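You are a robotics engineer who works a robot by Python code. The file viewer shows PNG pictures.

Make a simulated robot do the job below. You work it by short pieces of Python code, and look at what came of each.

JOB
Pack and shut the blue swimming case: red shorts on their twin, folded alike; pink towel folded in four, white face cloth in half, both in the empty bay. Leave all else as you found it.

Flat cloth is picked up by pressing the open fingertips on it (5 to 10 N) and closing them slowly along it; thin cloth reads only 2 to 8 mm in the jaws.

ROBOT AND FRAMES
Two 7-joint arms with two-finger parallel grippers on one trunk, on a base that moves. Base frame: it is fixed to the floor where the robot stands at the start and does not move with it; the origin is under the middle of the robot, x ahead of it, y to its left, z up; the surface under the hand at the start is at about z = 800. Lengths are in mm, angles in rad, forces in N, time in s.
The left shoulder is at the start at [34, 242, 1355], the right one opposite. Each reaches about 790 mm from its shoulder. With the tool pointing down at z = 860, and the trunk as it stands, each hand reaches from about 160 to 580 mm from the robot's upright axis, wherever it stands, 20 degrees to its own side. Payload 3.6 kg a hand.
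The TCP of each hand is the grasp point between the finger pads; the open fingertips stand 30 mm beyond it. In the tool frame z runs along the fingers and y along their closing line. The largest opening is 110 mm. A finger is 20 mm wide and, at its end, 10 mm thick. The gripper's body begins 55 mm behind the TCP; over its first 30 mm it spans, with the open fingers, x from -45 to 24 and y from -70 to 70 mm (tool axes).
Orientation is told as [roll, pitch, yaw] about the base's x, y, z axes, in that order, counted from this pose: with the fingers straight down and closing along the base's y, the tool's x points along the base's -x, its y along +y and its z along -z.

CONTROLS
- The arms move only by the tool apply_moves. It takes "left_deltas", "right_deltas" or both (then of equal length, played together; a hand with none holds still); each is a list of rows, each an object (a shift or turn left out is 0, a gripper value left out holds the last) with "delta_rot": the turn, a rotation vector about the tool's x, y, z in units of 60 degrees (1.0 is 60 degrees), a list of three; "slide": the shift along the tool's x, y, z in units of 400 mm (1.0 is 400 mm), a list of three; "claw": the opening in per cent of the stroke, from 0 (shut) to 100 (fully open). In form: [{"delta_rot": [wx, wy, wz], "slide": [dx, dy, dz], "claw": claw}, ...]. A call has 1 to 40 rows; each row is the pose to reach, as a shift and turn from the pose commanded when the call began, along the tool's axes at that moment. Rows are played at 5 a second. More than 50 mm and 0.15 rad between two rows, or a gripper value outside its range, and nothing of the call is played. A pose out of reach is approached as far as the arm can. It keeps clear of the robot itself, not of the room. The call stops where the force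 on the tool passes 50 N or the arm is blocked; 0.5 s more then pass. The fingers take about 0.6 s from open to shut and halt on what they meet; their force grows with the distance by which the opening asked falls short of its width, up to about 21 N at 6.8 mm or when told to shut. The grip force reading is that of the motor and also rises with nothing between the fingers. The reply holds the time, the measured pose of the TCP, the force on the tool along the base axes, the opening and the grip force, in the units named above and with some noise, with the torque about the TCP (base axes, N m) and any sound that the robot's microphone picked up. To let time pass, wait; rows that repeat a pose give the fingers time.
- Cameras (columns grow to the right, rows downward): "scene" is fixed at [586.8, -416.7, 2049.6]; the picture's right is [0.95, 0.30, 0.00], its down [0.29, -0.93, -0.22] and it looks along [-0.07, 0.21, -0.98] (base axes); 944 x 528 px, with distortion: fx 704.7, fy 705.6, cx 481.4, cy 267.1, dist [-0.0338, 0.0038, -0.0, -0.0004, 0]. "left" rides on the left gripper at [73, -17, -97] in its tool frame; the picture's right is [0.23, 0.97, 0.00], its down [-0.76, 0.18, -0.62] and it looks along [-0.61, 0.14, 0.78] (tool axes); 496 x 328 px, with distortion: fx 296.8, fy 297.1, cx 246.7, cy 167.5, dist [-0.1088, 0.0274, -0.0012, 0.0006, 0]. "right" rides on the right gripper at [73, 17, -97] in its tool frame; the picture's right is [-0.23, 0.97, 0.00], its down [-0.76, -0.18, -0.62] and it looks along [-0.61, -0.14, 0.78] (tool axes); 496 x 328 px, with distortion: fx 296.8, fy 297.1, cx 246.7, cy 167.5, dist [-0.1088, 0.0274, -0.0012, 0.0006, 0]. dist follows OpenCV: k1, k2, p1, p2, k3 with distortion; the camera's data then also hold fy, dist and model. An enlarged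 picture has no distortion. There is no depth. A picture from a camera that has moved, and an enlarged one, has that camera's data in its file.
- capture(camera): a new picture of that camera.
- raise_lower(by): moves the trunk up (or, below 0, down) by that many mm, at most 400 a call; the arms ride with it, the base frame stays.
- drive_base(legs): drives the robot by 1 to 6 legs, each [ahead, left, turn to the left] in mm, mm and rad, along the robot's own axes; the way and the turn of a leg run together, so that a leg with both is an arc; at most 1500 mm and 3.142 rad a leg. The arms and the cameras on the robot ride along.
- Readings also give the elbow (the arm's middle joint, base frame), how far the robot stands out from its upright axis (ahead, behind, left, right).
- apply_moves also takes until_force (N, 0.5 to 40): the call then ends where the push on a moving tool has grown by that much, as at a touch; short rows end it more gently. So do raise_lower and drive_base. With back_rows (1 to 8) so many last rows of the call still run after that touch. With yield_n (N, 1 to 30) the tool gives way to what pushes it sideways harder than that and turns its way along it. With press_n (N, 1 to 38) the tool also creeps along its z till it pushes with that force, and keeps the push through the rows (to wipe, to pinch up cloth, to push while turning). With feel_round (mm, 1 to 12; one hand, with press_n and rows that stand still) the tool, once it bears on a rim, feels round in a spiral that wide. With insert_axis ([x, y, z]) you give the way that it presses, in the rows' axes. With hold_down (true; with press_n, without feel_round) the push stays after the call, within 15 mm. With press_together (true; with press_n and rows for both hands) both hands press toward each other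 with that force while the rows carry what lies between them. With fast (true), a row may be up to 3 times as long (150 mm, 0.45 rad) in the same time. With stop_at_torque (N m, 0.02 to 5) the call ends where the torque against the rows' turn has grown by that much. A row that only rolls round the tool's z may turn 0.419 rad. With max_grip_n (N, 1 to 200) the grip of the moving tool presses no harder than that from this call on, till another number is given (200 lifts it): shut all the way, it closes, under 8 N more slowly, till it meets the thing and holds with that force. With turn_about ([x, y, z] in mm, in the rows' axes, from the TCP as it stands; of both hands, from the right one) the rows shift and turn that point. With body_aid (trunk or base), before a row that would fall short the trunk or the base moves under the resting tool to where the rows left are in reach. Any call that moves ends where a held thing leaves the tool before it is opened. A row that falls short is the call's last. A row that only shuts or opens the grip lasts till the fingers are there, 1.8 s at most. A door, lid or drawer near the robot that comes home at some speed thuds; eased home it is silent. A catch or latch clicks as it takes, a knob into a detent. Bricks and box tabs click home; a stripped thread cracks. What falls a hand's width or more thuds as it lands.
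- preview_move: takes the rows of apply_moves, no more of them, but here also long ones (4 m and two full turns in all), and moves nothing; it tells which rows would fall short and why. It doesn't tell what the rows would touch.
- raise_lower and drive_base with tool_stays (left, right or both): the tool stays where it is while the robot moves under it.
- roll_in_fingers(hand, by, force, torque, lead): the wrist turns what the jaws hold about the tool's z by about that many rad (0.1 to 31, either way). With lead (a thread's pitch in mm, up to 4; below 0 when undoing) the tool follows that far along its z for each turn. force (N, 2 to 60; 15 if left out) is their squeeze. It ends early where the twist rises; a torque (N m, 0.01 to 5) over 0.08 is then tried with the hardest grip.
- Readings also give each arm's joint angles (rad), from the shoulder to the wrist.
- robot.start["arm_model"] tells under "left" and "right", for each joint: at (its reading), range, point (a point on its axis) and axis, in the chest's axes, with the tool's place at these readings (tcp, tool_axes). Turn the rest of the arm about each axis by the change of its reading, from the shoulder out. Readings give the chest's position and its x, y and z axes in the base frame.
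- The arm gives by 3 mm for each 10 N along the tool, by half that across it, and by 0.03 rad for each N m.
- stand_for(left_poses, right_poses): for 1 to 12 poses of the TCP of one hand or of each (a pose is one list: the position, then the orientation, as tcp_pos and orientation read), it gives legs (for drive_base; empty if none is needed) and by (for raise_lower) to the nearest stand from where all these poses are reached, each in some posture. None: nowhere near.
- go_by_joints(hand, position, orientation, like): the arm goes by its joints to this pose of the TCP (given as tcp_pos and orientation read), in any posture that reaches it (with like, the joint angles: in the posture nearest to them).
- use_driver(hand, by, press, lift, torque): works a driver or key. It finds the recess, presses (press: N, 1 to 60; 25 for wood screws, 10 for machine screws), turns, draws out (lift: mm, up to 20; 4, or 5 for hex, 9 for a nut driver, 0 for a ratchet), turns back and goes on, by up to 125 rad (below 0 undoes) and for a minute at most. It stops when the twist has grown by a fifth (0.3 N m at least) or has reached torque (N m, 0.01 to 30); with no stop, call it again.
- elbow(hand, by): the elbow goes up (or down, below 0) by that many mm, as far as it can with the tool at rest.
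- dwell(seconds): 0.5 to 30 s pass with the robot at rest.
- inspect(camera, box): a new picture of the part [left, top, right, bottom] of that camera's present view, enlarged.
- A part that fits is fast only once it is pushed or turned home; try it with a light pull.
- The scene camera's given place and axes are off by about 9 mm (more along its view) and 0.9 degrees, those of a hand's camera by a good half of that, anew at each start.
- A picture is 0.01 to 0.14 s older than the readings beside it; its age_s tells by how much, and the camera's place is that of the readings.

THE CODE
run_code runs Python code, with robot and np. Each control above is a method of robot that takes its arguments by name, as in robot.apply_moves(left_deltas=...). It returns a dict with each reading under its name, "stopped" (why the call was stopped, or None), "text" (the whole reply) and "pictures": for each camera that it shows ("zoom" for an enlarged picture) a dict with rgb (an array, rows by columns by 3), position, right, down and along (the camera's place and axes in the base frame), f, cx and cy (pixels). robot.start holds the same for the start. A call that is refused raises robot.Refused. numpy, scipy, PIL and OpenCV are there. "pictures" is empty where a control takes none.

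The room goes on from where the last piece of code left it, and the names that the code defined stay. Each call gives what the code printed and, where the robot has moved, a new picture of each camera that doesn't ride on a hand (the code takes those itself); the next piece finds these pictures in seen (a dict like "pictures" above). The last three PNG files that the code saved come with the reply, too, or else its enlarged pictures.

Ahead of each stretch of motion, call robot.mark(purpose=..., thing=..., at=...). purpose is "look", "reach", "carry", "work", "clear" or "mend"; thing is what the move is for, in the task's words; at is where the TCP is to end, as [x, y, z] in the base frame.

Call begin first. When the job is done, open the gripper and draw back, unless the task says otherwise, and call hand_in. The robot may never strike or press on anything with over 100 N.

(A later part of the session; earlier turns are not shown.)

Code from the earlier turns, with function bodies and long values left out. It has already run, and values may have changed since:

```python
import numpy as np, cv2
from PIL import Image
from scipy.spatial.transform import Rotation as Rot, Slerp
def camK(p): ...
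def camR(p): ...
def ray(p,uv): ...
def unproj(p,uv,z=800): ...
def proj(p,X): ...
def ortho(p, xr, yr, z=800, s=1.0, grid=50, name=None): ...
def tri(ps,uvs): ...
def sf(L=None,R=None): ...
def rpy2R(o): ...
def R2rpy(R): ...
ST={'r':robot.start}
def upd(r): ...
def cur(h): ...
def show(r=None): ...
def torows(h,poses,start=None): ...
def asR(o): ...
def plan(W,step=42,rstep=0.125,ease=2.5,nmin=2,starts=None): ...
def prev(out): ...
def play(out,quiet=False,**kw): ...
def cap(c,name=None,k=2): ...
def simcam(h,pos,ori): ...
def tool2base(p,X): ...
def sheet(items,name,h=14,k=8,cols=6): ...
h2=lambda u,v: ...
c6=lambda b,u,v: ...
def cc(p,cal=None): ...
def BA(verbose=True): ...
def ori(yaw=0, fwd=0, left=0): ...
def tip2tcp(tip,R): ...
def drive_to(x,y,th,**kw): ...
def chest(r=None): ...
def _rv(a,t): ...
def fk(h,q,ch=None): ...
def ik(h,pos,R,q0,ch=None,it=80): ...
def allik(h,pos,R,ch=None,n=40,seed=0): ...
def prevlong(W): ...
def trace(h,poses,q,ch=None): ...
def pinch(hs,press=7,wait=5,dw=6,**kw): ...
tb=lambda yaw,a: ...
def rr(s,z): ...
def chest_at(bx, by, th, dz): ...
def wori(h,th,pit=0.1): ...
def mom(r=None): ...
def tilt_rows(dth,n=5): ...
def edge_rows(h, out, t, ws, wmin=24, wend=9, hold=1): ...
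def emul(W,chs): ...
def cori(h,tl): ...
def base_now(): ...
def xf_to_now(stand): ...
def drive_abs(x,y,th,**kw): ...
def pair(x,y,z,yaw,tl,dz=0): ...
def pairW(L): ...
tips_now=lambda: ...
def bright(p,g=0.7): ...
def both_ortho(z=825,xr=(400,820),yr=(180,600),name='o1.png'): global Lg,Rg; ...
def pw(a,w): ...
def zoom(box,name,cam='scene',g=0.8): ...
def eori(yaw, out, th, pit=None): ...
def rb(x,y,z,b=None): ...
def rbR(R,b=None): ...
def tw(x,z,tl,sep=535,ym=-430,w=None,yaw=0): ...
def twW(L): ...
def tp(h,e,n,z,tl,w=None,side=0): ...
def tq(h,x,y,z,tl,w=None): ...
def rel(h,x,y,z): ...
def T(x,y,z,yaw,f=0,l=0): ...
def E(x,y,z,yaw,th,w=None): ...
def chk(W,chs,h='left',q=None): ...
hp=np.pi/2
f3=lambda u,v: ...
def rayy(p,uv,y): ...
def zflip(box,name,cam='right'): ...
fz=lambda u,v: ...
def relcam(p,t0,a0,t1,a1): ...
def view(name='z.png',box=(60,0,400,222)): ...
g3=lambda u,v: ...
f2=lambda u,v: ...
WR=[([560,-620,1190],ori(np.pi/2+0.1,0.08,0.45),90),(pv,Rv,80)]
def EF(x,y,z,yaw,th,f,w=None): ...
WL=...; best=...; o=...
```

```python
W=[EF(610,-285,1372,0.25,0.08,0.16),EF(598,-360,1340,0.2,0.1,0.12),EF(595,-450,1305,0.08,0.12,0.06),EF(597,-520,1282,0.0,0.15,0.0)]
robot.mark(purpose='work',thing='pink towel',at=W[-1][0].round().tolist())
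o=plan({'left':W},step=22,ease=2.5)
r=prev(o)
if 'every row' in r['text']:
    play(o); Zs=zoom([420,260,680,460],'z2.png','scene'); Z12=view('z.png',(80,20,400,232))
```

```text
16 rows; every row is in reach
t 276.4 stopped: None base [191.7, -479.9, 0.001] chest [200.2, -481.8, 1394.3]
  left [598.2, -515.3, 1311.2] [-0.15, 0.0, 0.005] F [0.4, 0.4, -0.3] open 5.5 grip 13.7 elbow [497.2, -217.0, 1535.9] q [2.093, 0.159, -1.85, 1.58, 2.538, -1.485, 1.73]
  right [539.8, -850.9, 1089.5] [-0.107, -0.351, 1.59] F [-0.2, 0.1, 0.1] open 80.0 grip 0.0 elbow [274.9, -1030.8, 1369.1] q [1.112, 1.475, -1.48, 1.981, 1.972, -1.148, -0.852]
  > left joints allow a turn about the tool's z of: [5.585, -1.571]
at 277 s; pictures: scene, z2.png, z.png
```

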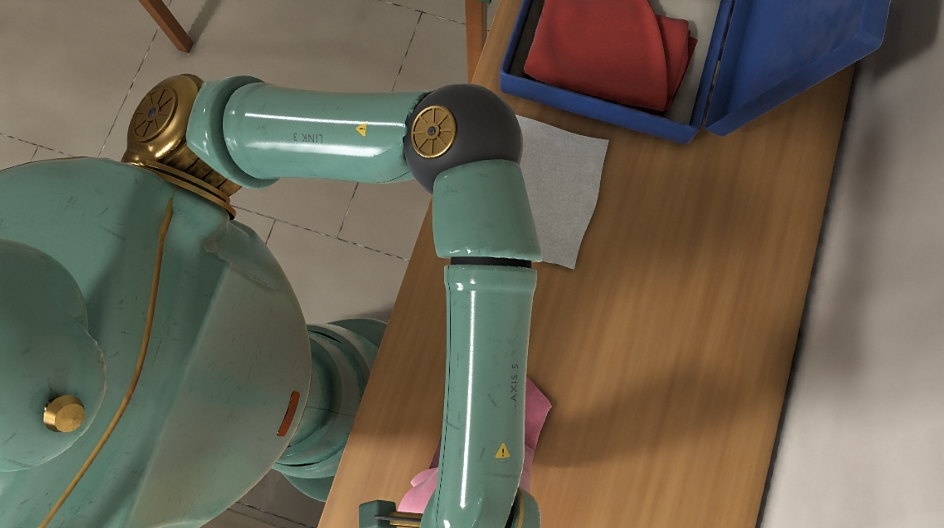

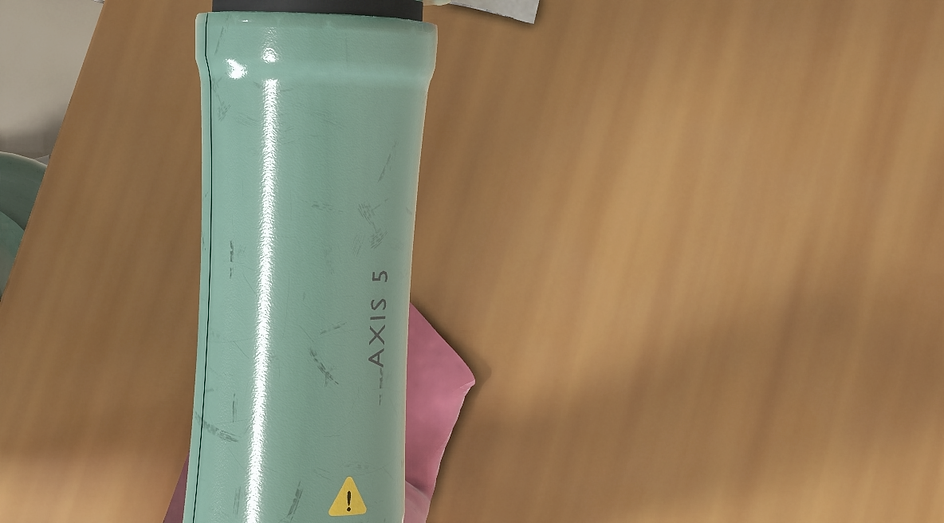

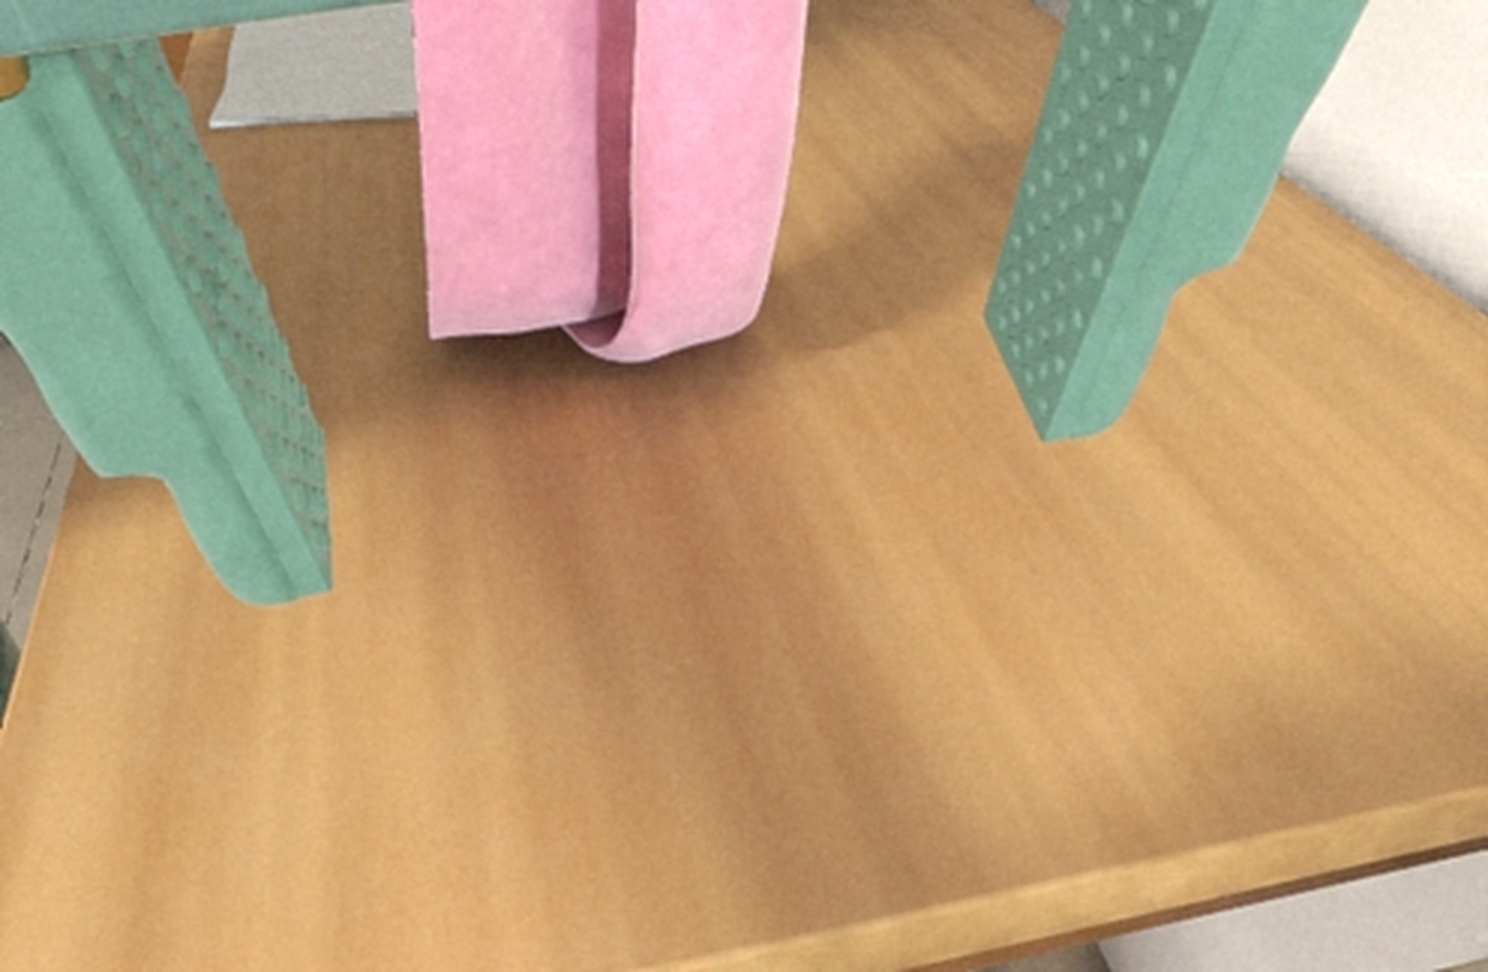

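```python
W=[EF(597,-535,1340,0,0.25,0.03),EF(598,-580,1385,0,0.36,0.05),EF(600,-660,1400,0,0.45,0.05)]
robot.mark(purpose='mend',thing='pink towel',at=W[-1][0].round().tolist())
o=plan({'left':W},step=18,ease=3.5)
r=prev(o)
if 'every row' in r['text']:
    play(o)
```

```text
14 rows; every row is in reach
t 280.6 stopped: None base [191.7, -479.9, 0.001] chest [200.0, -482.1, 1395.4]
  left [598.6, -647.2, 1427.3] [-0.449, -0.045, -0.002] F [0.0, -0.4, -0.4] open 5.5 grip 13.4 elbow [490.9, -299.1, 1538.0] q [2.073, -0.101, -1.534, 1.162, 2.548, -1.543, 1.742]
  right [539.7, -851.1, 1089.3] [-0.107, -0.351, 1.59] F [0.1, 0.1, 0.1] open 80.0 grip 0.0 elbow [275.0, -1031.0, 1370.0] q [1.11, 1.473, -1.482, 1.979, 1.97, -1.145, -0.853]
  > left joints allow a turn about the tool's z of: [5.236, -1.396]
at 281 s; pictures: scene
```

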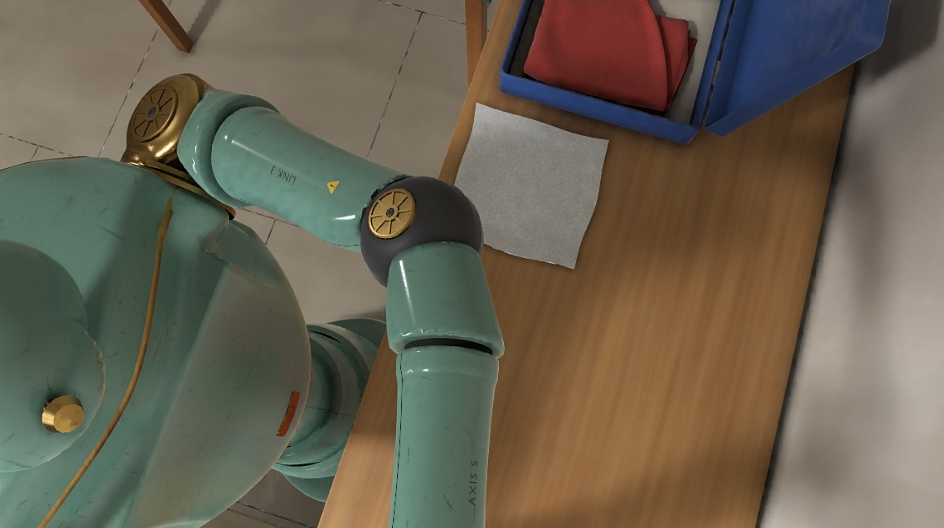

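```python
Z13=view('z.png',(80,0,400,212)); Lg=cap('left','h.png')
```

```text
at 284 s; pictures: z.png, h.png
```

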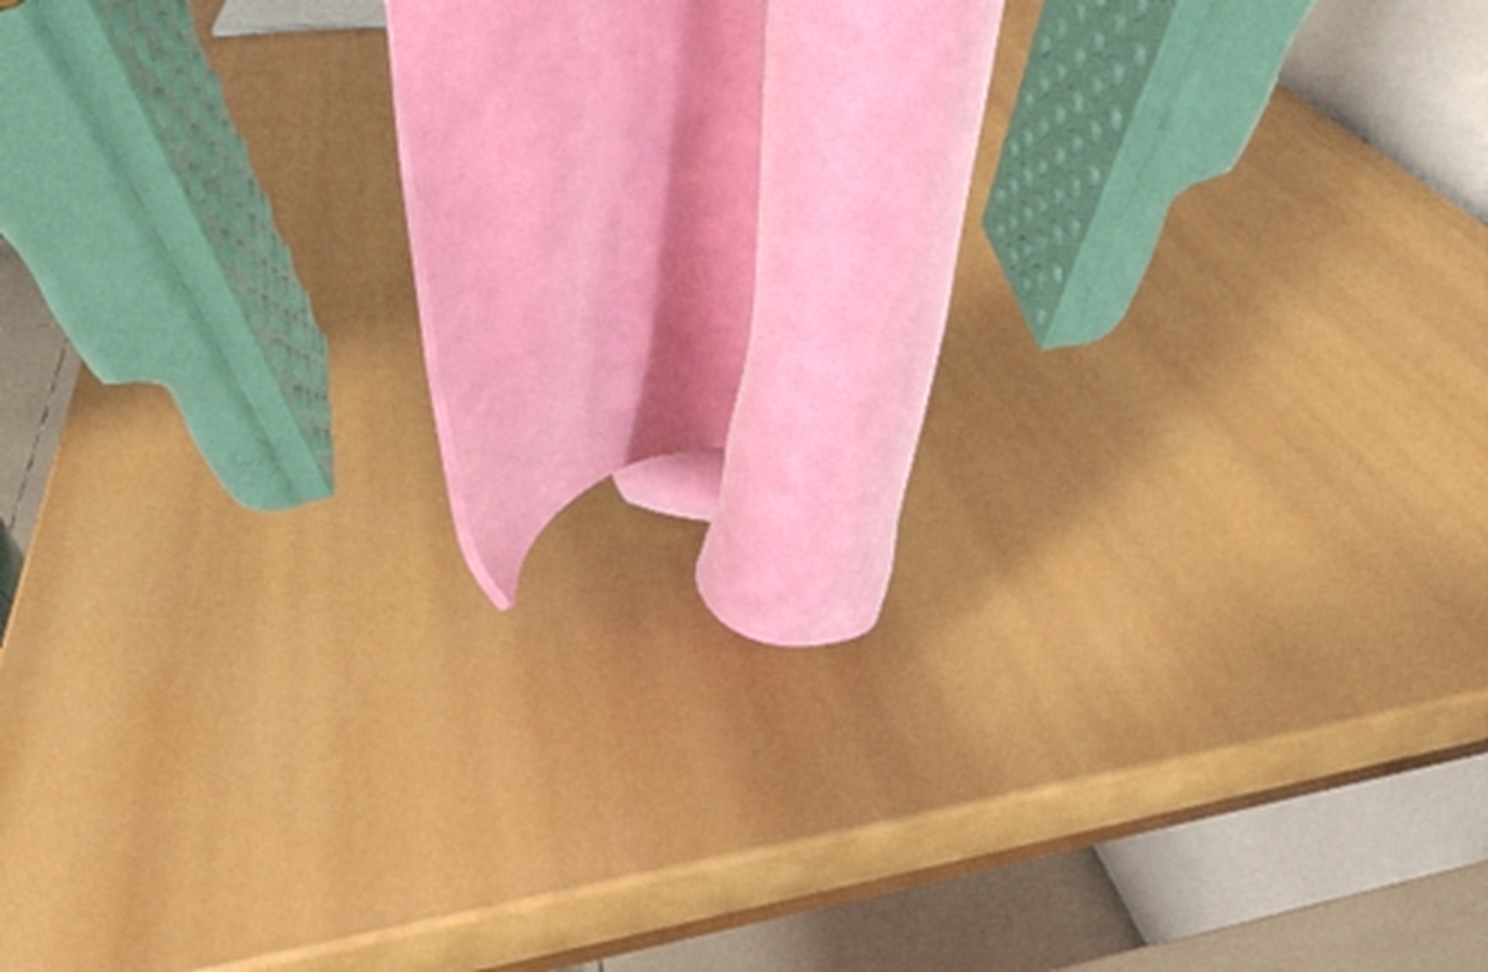

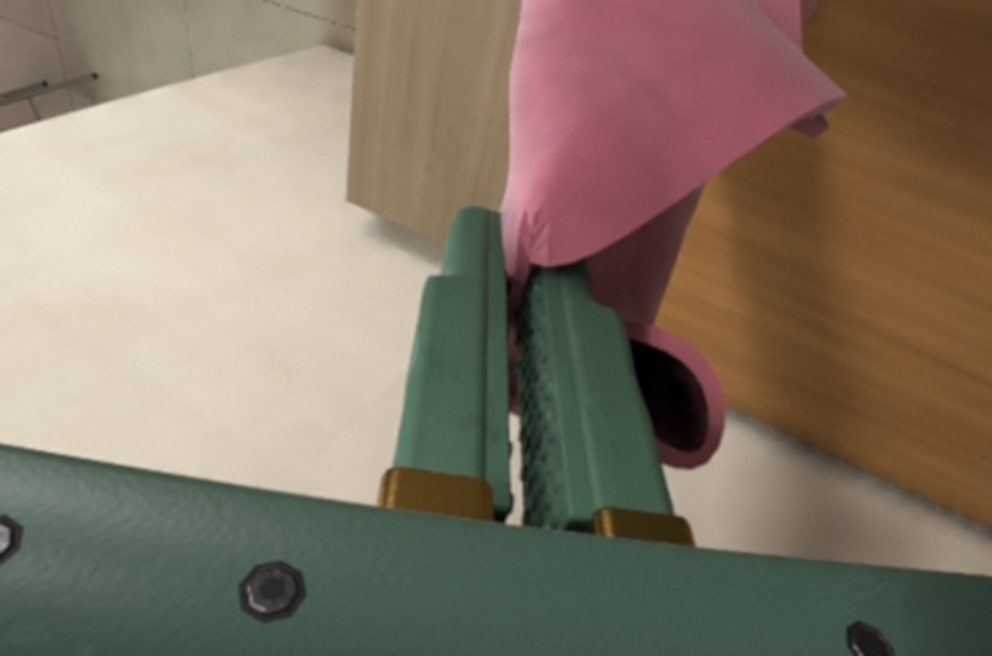

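```python
W=[EF(600,-600,1370,0,0.36,0.05),EF(600,-510,1338,0,0.22,0.04),EF(600,-400,1305,0,0.05,0.03),EF(600,-280,1275,0,-0.1,0.0)]
robot.mark(purpose='work',thing='pink towel',at=W[-1][0].round().tolist())
o=plan({'left':W},step=24,ease=2.5)
r=prev(o)
if 'every row' in r['text']:
    play(o); Z14=view('z.png',(120,20,380,192))
```

```text
18 rows; every row is in reach
t 288.3 stopped: None base [191.7, -479.9, 0.001] chest [199.9, -481.5, 1395.5]
  left [600.0, -282.2, 1304.3] [0.096, -0.002, 0.0] F [0.3, -0.1, -0.5] open 5.5 grip 13.1 elbow [444.0, -57.1, 1511.9] q [2.11, 0.71, -1.902, 1.895, 2.499, -1.888, 1.707]
  right [539.4, -850.7, 1089.7] [-0.106, -0.349, 1.59] F [-0.3, 0.1, 0.2] open 80.0 grip 0.1 elbow [275.0, -1031.0, 1370.0] q [1.11, 1.473, -1.482, 1.979, 1.97, -1.145, -0.853]
  > left joints allow a turn about the tool's z of: [5.411, -1.745]
at 289 s; pictures: scene, z.png
```

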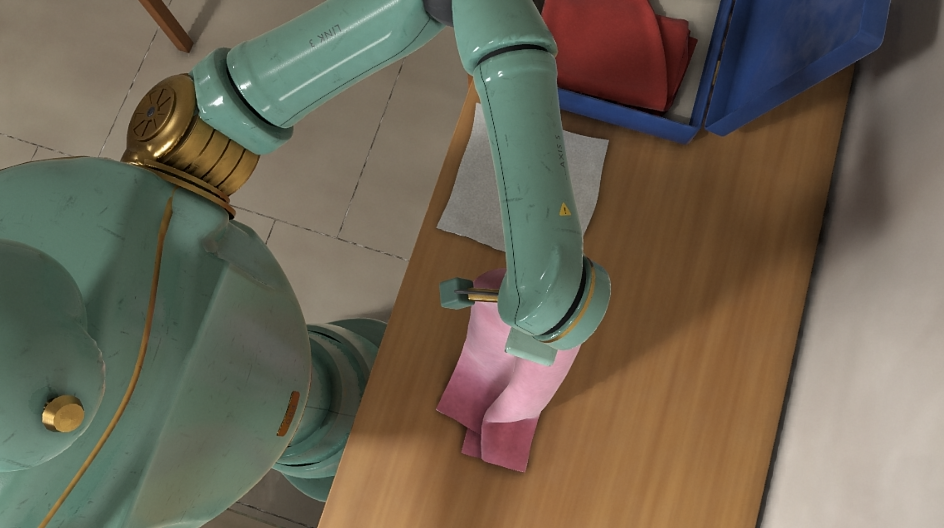

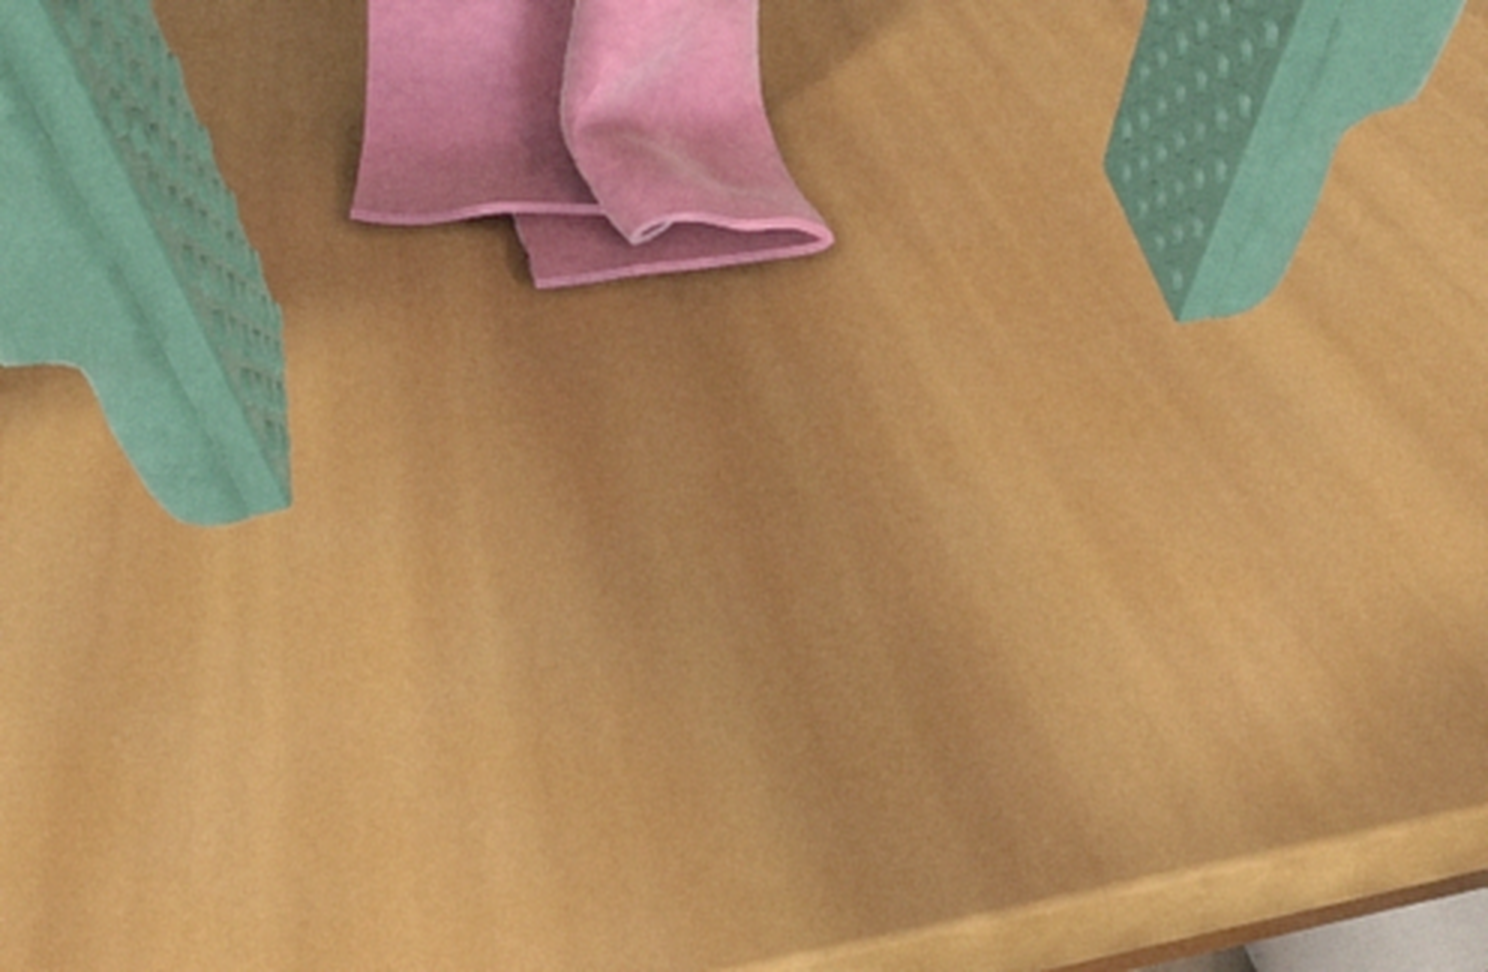

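```python
Zs=zoom([400,360,600,490],'z2.png','scene')
ortho(cc(Zs),(460,780),(-560,-300),z=808,s=3.5,grid=20,name='o1.png')
Z15=view('z.png',(215,120,335,199))
```

```text
at 290 s; pictures: z2.png, o1.png, z.png
```

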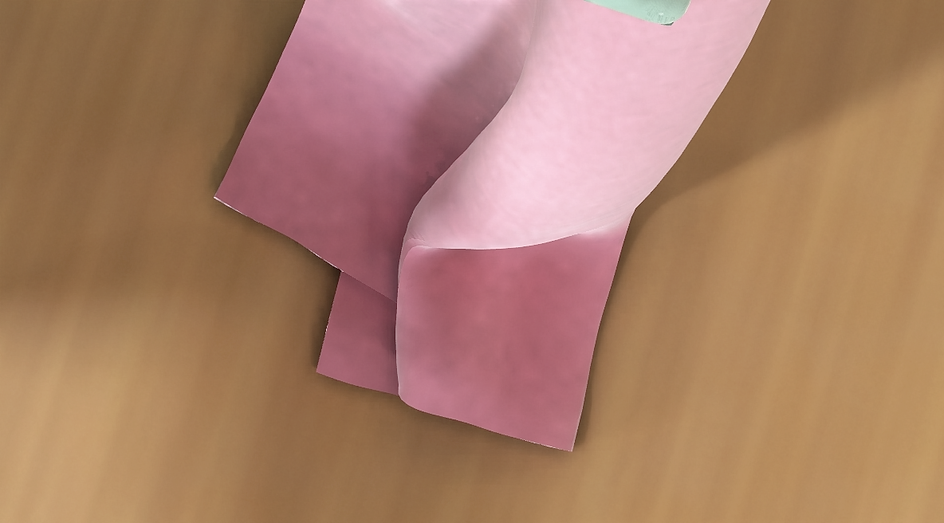

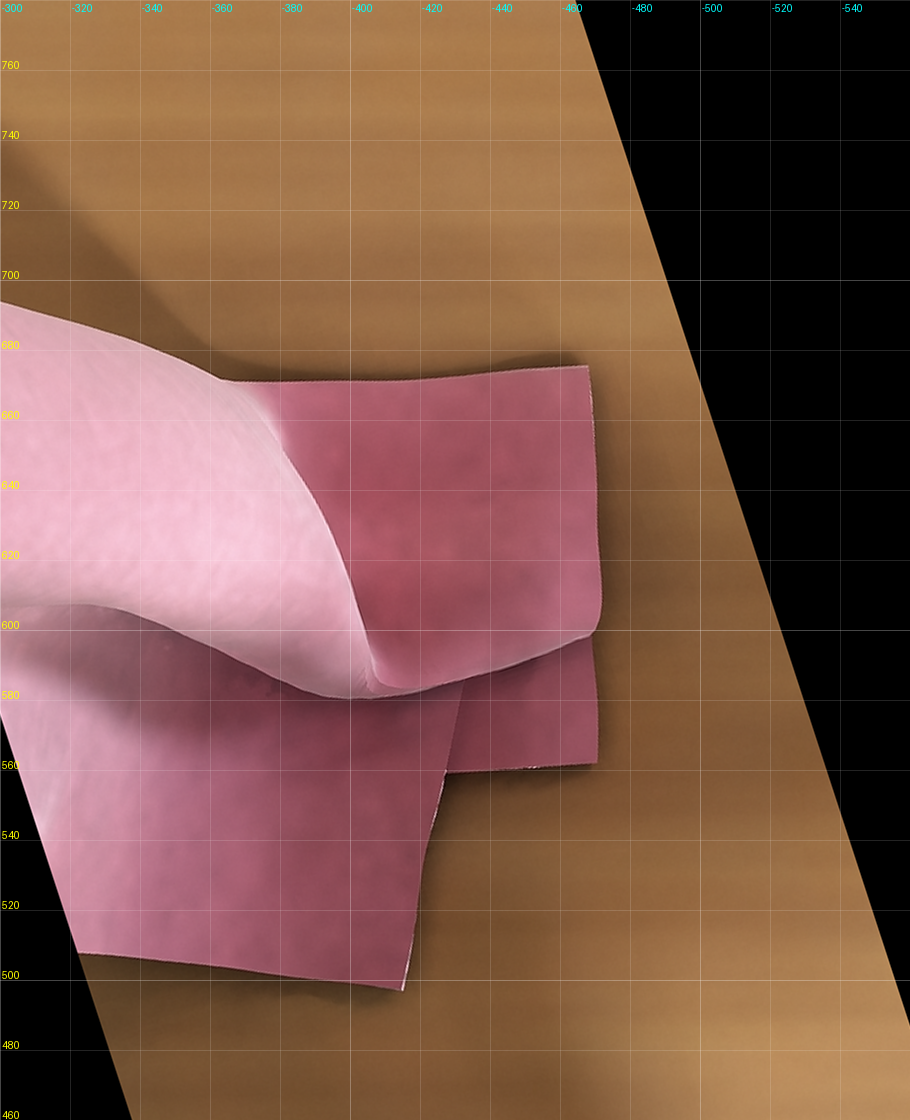

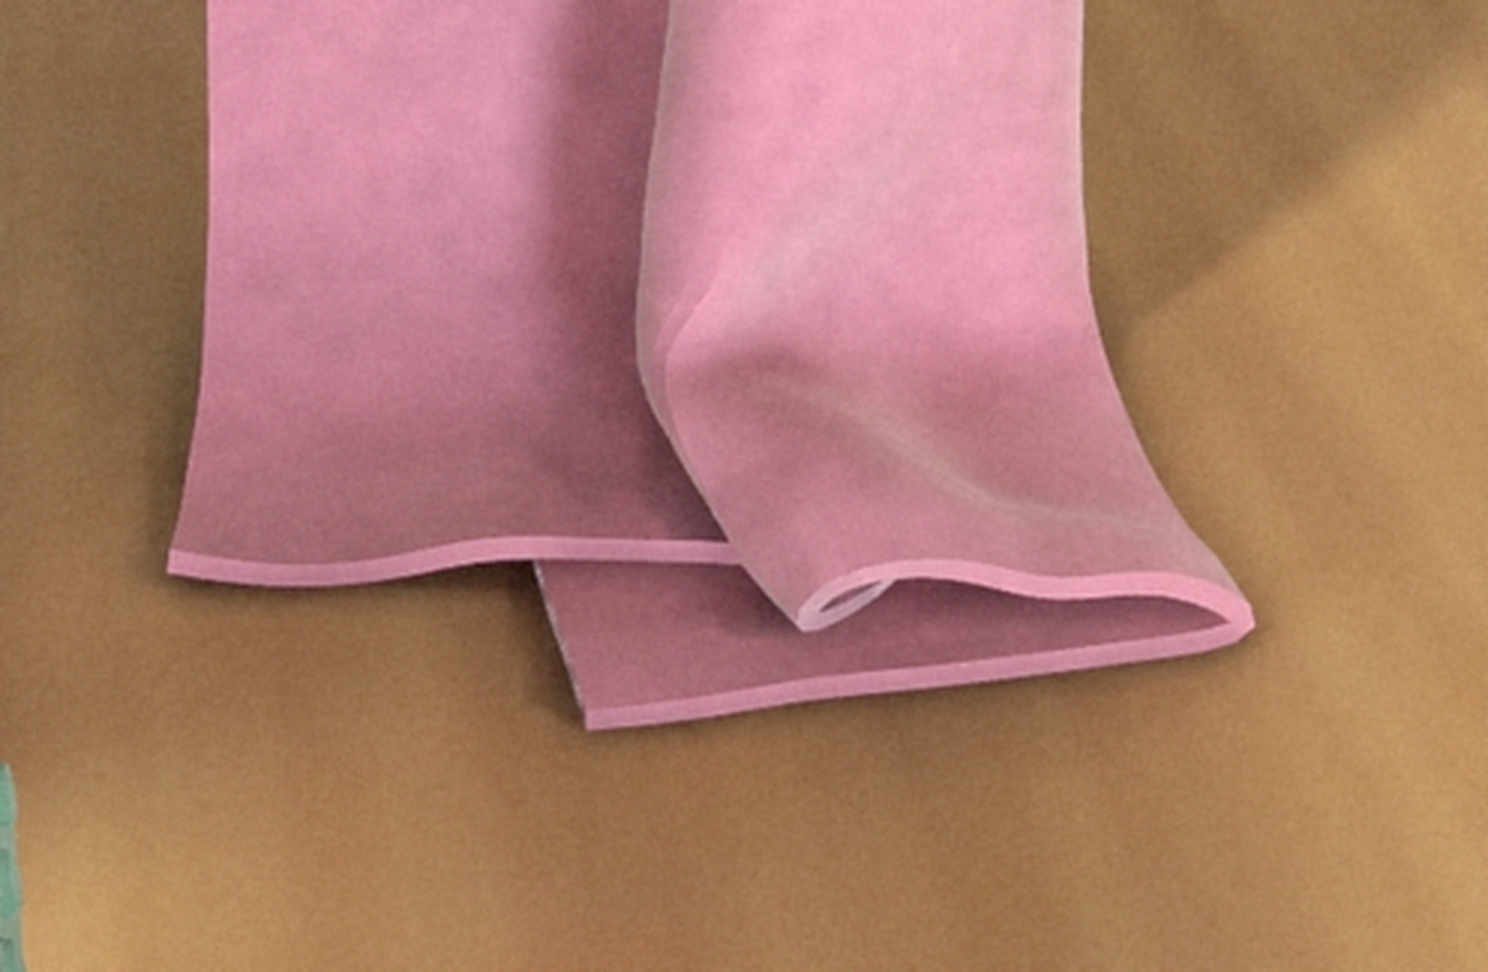

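```python
Rs_=ori(np.pi/2,0.0,0.2)
tp=np.array([607,-448,826.])
robot.mark(purpose='mend',thing='pink towel',at=tip2tcp(tp,Rs_).round().tolist())
o=plan({'right':[(tip2tcp([590,-560,920],ori(hp,0.03,0.25)),ori(hp,0.03,0.25),20),(tip2tcp([605,-460,858],Rs_),Rs_,0),(tip2tcp(tp,Rs_),Rs_,0)]},step=44,ease=3)
r=prev(o)
if 'every row' in r['text']:
    play(o); Rg=cap('right'); Image.fromarray(Rg['rgb'][::-1,::-1]).resize((1488,984),Image.LANCZOS).save('h.png'); print(tips_now())
```

```text
13 rows; every row is in reach
t 292.7 stopped: None base [191.7, -479.9, 0.001] chest [200.2, -481.4, 1395.7]
  left [600.4, -282.3, 1304.2] [0.096, -0.002, 0.0] F [0.2, -0.3, -0.5] open 5.5 grip 13.7 elbow [444.0, -57.1, 1511.9] q [2.11, 0.709, -1.902, 1.895, 2.501, -1.888, 1.707]
  right [606.9, -452.7, 856.4] [0.0, -0.197, 1.567] F [0.2, 0.5, 0.6] open 0.0 grip 16.4 elbow [456.2, -687.9, 1191.9] q [0.89, -0.017, -1.649, 0.836, 1.456, -1.072, -0.328]
  > right joints allow a turn about the tool's z of: [3.316, -2.618]
[array([ 600.5, -279.4, 1274.3]), array([ 606.9, -446.8,  827. ])]
at 293 s; pictures: scene, h.png
```

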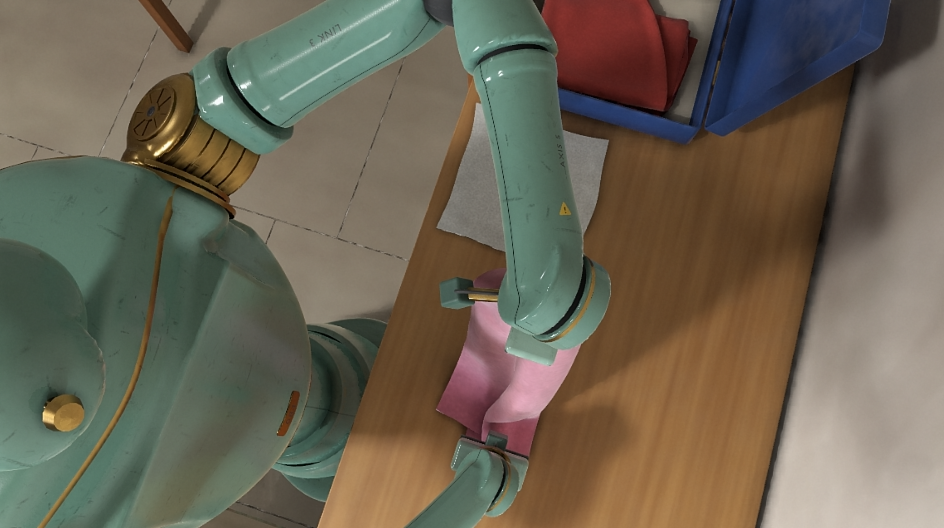

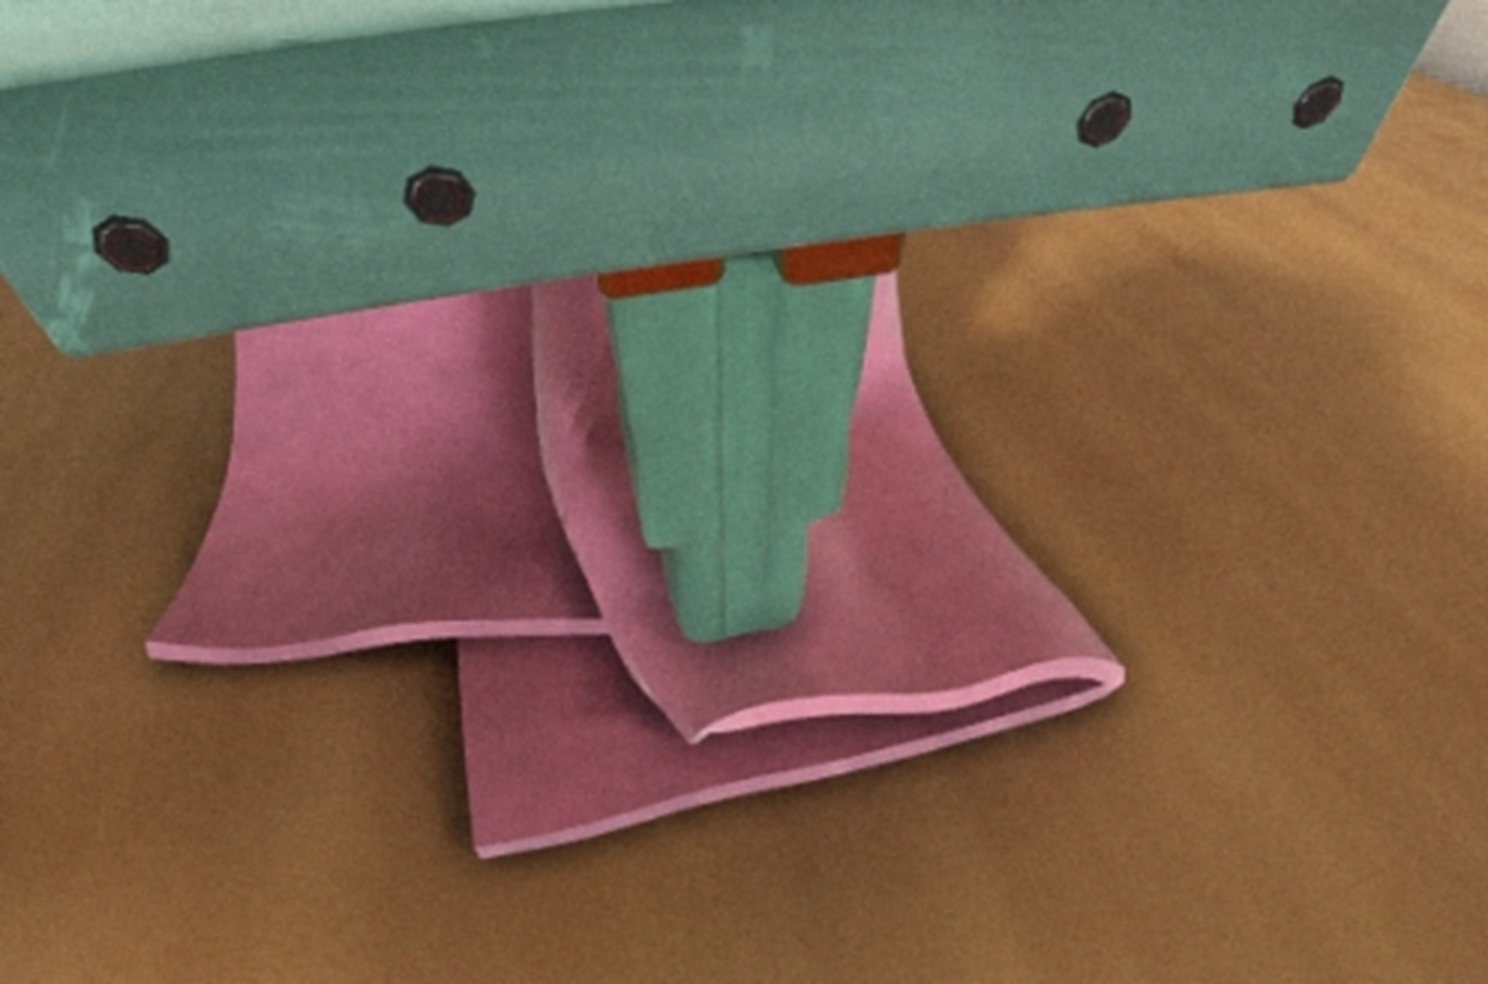

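```python
Re_=ori(np.pi/2,0.25,0.2)
for dz in (-50,-75):
    ch=chest_at(191.7,-480,0.002,dz)
    print(dz); emul({'left':[cur('left'),cur('left')],'right':[cur('right'),(tip2tcp([737,-448,808],Re_),Re_)]},[ch,ch])
    q,e,el=ik('left',*cur('left'),ST['r']['left_joint angles'],ch); print(q.round(2),e,el.round())
```

```text
-50
every row is in reach
[ 2.4  0.7 -1.9  1.8  2.8 -2.1  1.8] 4.351875502901377e-06 [ 437.  -62. 1469.]
-75
left hand would fall short: row 1, 2 (row 1: joint 5 at its end (1 is at the shoulder); short by 6.0 mm and 0.0 rad; another posture of the arm reaches the last pose; with body_aid the robot looks for a place from which the rows are in reach)
[ 2.5  0.7 -2.   1.8  2.9 -2.   1.7] 0.008910092428722894 [ 426.  -69. 1470.]
at 293 s; pictures: scene
```

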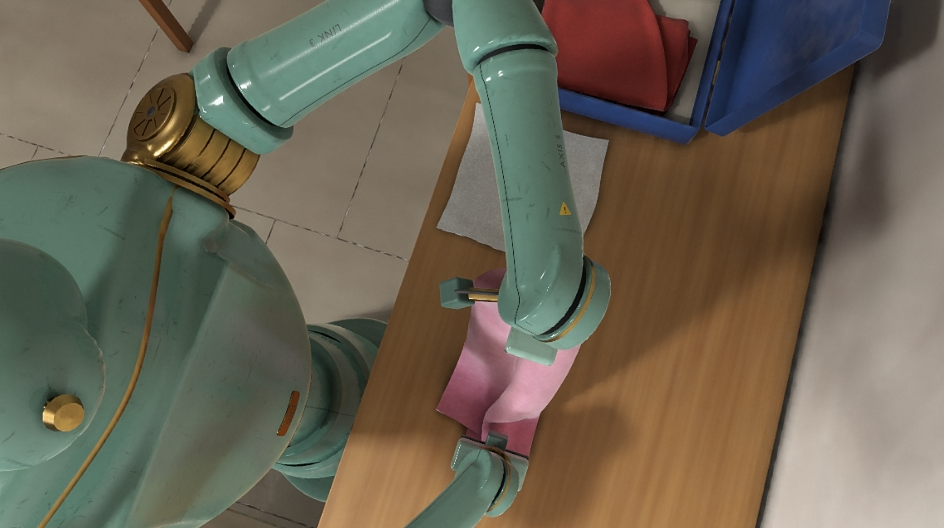

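```python
robot.mark(purpose='mend',thing='pink towel',at=tip2tcp([733,-450,809],Re_).round().tolist())
r=upd(robot.raise_lower(by=-88,tool_stays='both')); show(); print(tips_now())
o=plan({'right':[(tip2tcp([609,-448,813],Rs_),Rs_,None)],'left':[EF(640,-280,1275,0,-0.08,0.03)]},step=16,ease=1.5)
r=prev(o)
if 'every row' in r['text']:
    play(o); print(tips_now())
    p0=tips_now()[1]
    o=plan({'right':[(tip2tcp([733,-451,p0[2]-1],Re_),Re_,None)]},step=9,ease=2)
    o['right']=[(cur('right')[0],cur('right')[1],None)]*3+o['right']
    r=prev(o)
    if 'every row' in r['text']:
        play(o,press_n=3); print(tips_now())
        Rg=cap('right'); Image.fromarray(Rg['rgb'][::-1,::-1]).resize((1488,984),Image.LANCZOS).save('h.png')
        Zs=zoom([420,340,660,500],'z2.png','scene')
```

```text
t 294.9 stopped: None base [191.7, -479.9, 0.001] chest [212.8, -481.4, 1307.1]
  left [600.8, -282.3, 1305.1] [0.096, -0.002, 0.0] F [0.2, -0.5, -0.5] open 5.5 grip 13.1 elbow [434.0, -65.1, 1469.9] q [2.349, 0.677, -1.892, 1.805, 2.786, -2.075, 1.742]
  right [607.3, -453.6, 856.7] [0.0, -0.197, 1.567] F [-0.2, 0.0, 0.2] open 0.0 grip 16.0 elbow [499.0, -741.1, 1140.8] q [1.084, 0.154, -1.67, 1.306, 1.499, -1.279, 0.021]
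[array([ 600.9, -279.4, 1275.2]), array([ 607.3, -447.7,  827.3])]
4 rows; every row is in reach
t 296.4 stopped: None base [191.7, -479.9, 0.001] chest [212.6, -481.5, 1307.1]
  left [638.2, -282.5, 1304.5] [0.082, -0.032, 0.0] F [0.1, -0.2, -0.7] open 5.5 grip 13.4 elbow [449.1, -76.0, 1462.0] q [2.286, 0.635, -1.873, 1.672, 2.721, -2.07, 1.663]
  right [608.8, -453.3, 843.3] [0.004, -0.206, 1.576] F [-0.2, -0.4, 3.7] open 0.0 grip 16.8 elbow [494.2, -736.9, 1133.8] q [1.058, 0.138, -1.665, 1.25, 1.492, -1.244, -0.04]
  > left joints allow a turn about the tool's z of: [5.061, -1.745]
  > right joints allow a turn about the tool's z of: [2.967, -2.967]
[array([ 639.2, -280. , 1274.6]), array([ 608.6, -447.2,  813.9])]
17 rows; every row is in reach
t 300.5 stopped: None base [191.7, -479.9, 0.001] chest [213.0, -481.5, 1307.0]
  left [638.4, -282.4, 1304.4] [0.082, -0.032, 0.0] F [0.3, -0.4, -0.6] open 5.5 grip 13.4 elbow [449.1, -76.0, 1462.0] q [2.286, 0.635, -1.873, 1.672, 2.719, -2.07, 1.665]
  right [724.8, -460.2, 847.9] [-0.255, -0.199, 1.592] F [-0.2, 0.3, 0.2] open 0.0 grip 16.6 elbow [498.8, -695.1, 1142.9] q [1.086, 0.007, -1.597, 0.857, 1.328, -1.044, -0.291]
  > right joints allow a turn about the tool's z of: [3.491, -2.618]
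[array([ 639.4, -279.9, 1274.5]), array([ 732.2, -454.3,  819.4])]
at 301 s; pictures: scene, h.png, z2.png
```

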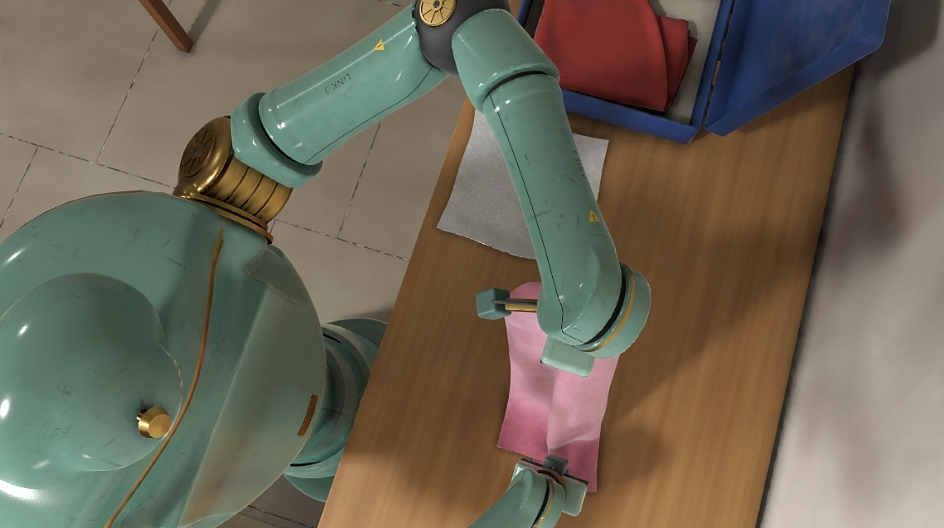

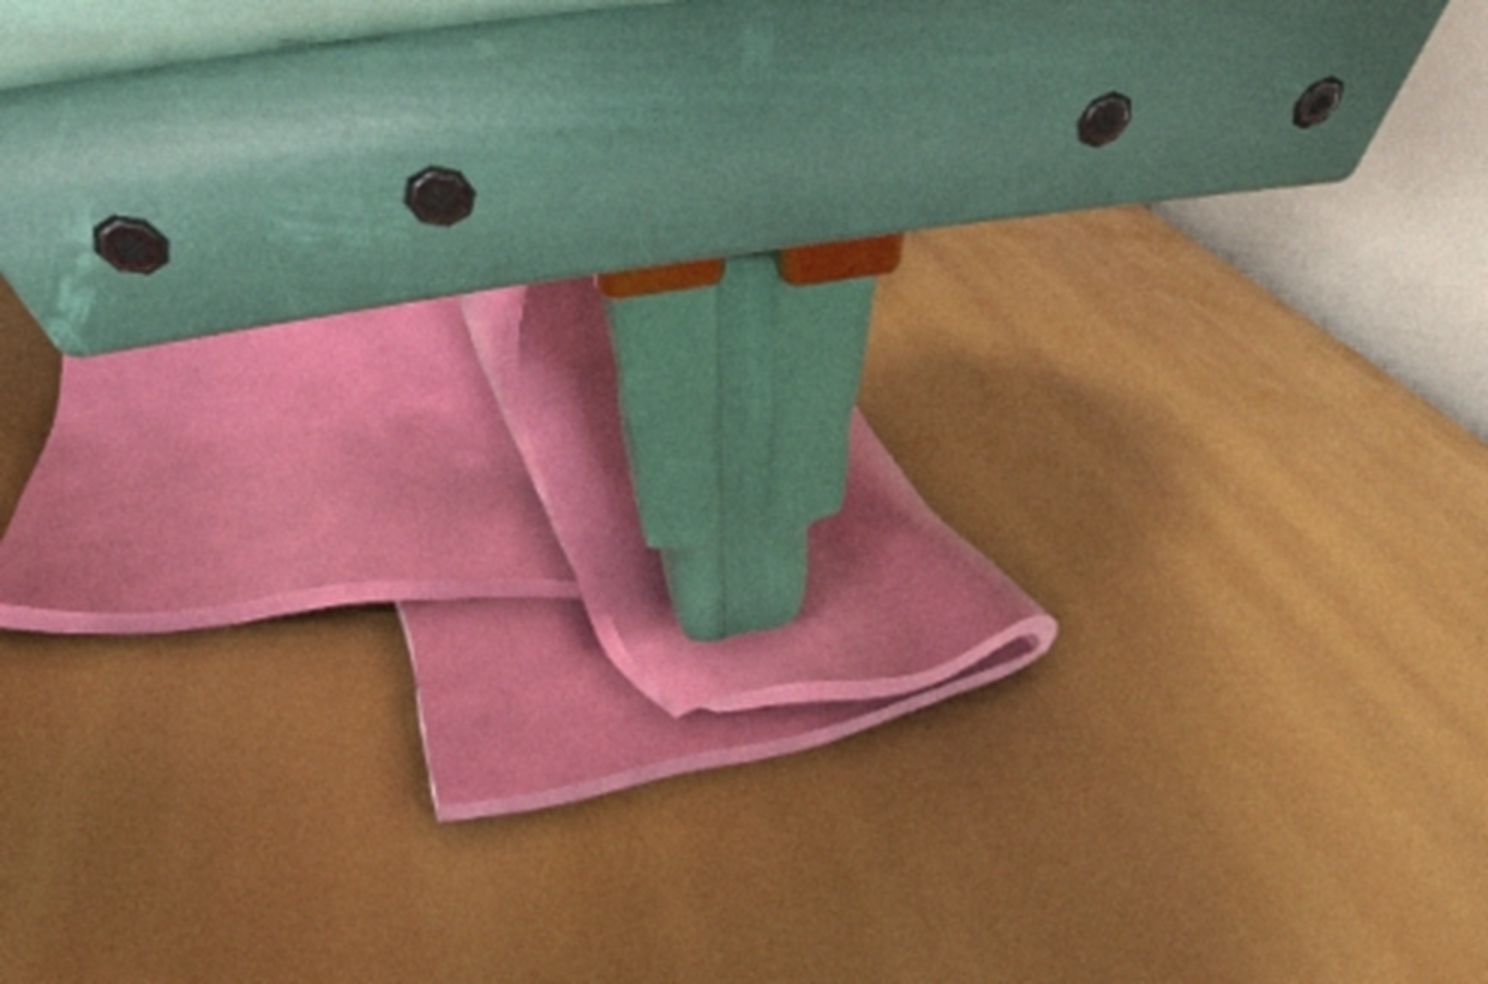

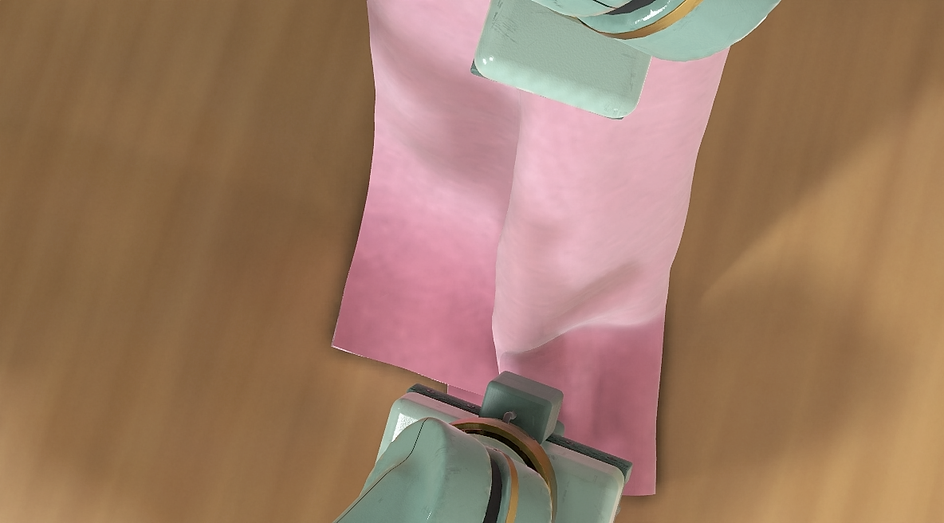

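```python
Rs0=ori(np.pi/2,0.05,0.15)
robot.mark(purpose='mend',thing='pink towel',at=tip2tcp([555,-450,813],Rs0).round().tolist())
o=plan({'right':[(tip2tcp([555,-450,813],Rs0),Rs0,None)]},step=16,ease=2,starts={'right':(tip2tcp([732,-454,814.5],cur('right')[1]),cur('right')[1])})
o['right']=[(tip2tcp([732,-454,814.5],cur('right')[1]),cur('right')[1],None)]*2+o['right']
r=prev(o)
if 'every row' in r['text']:
    play(o,press_n=3); print(tips_now())
    Rg=cap('right'); Image.fromarray(Rg['rgb'][::-1,::-1]).resize((1488,984),Image.LANCZOS).save('h.png')
    ortho(bright(cc(Rg)),(400,680),(-520,-360),z=808,s=4,grid=20,name='o1.png')
```

```text
14 rows; every row is in reach
t 303.9 stopped: None base [191.7, -479.9, 0.001] chest [212.9, -481.5, 1307.0]
  left [638.3, -282.5, 1304.4] [0.082, -0.032, 0.0] F [0.3, -0.3, -0.8] open 5.5 grip 13.2 elbow [449.1, -76.0, 1462.0] q [2.286, 0.635, -1.873, 1.672, 2.721, -2.07, 1.665]
  right [556.0, -452.2, 841.8] [-0.059, -0.15, 1.576] F [2.1, -0.3, 7.2] open 0.0 grip 16.8 elbow [483.1, -749.0, 1119.0] q [1.002, 0.178, -1.696, 1.485, 1.299, -1.367, 0.262]
  > right joints allow a turn about the tool's z of: [3.142, -3.316]
[array([ 639.3, -280. , 1274.5]), array([ 557.7, -447.7,  812.2])]
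at 304 s; pictures: scene, h.png, o1.png
```

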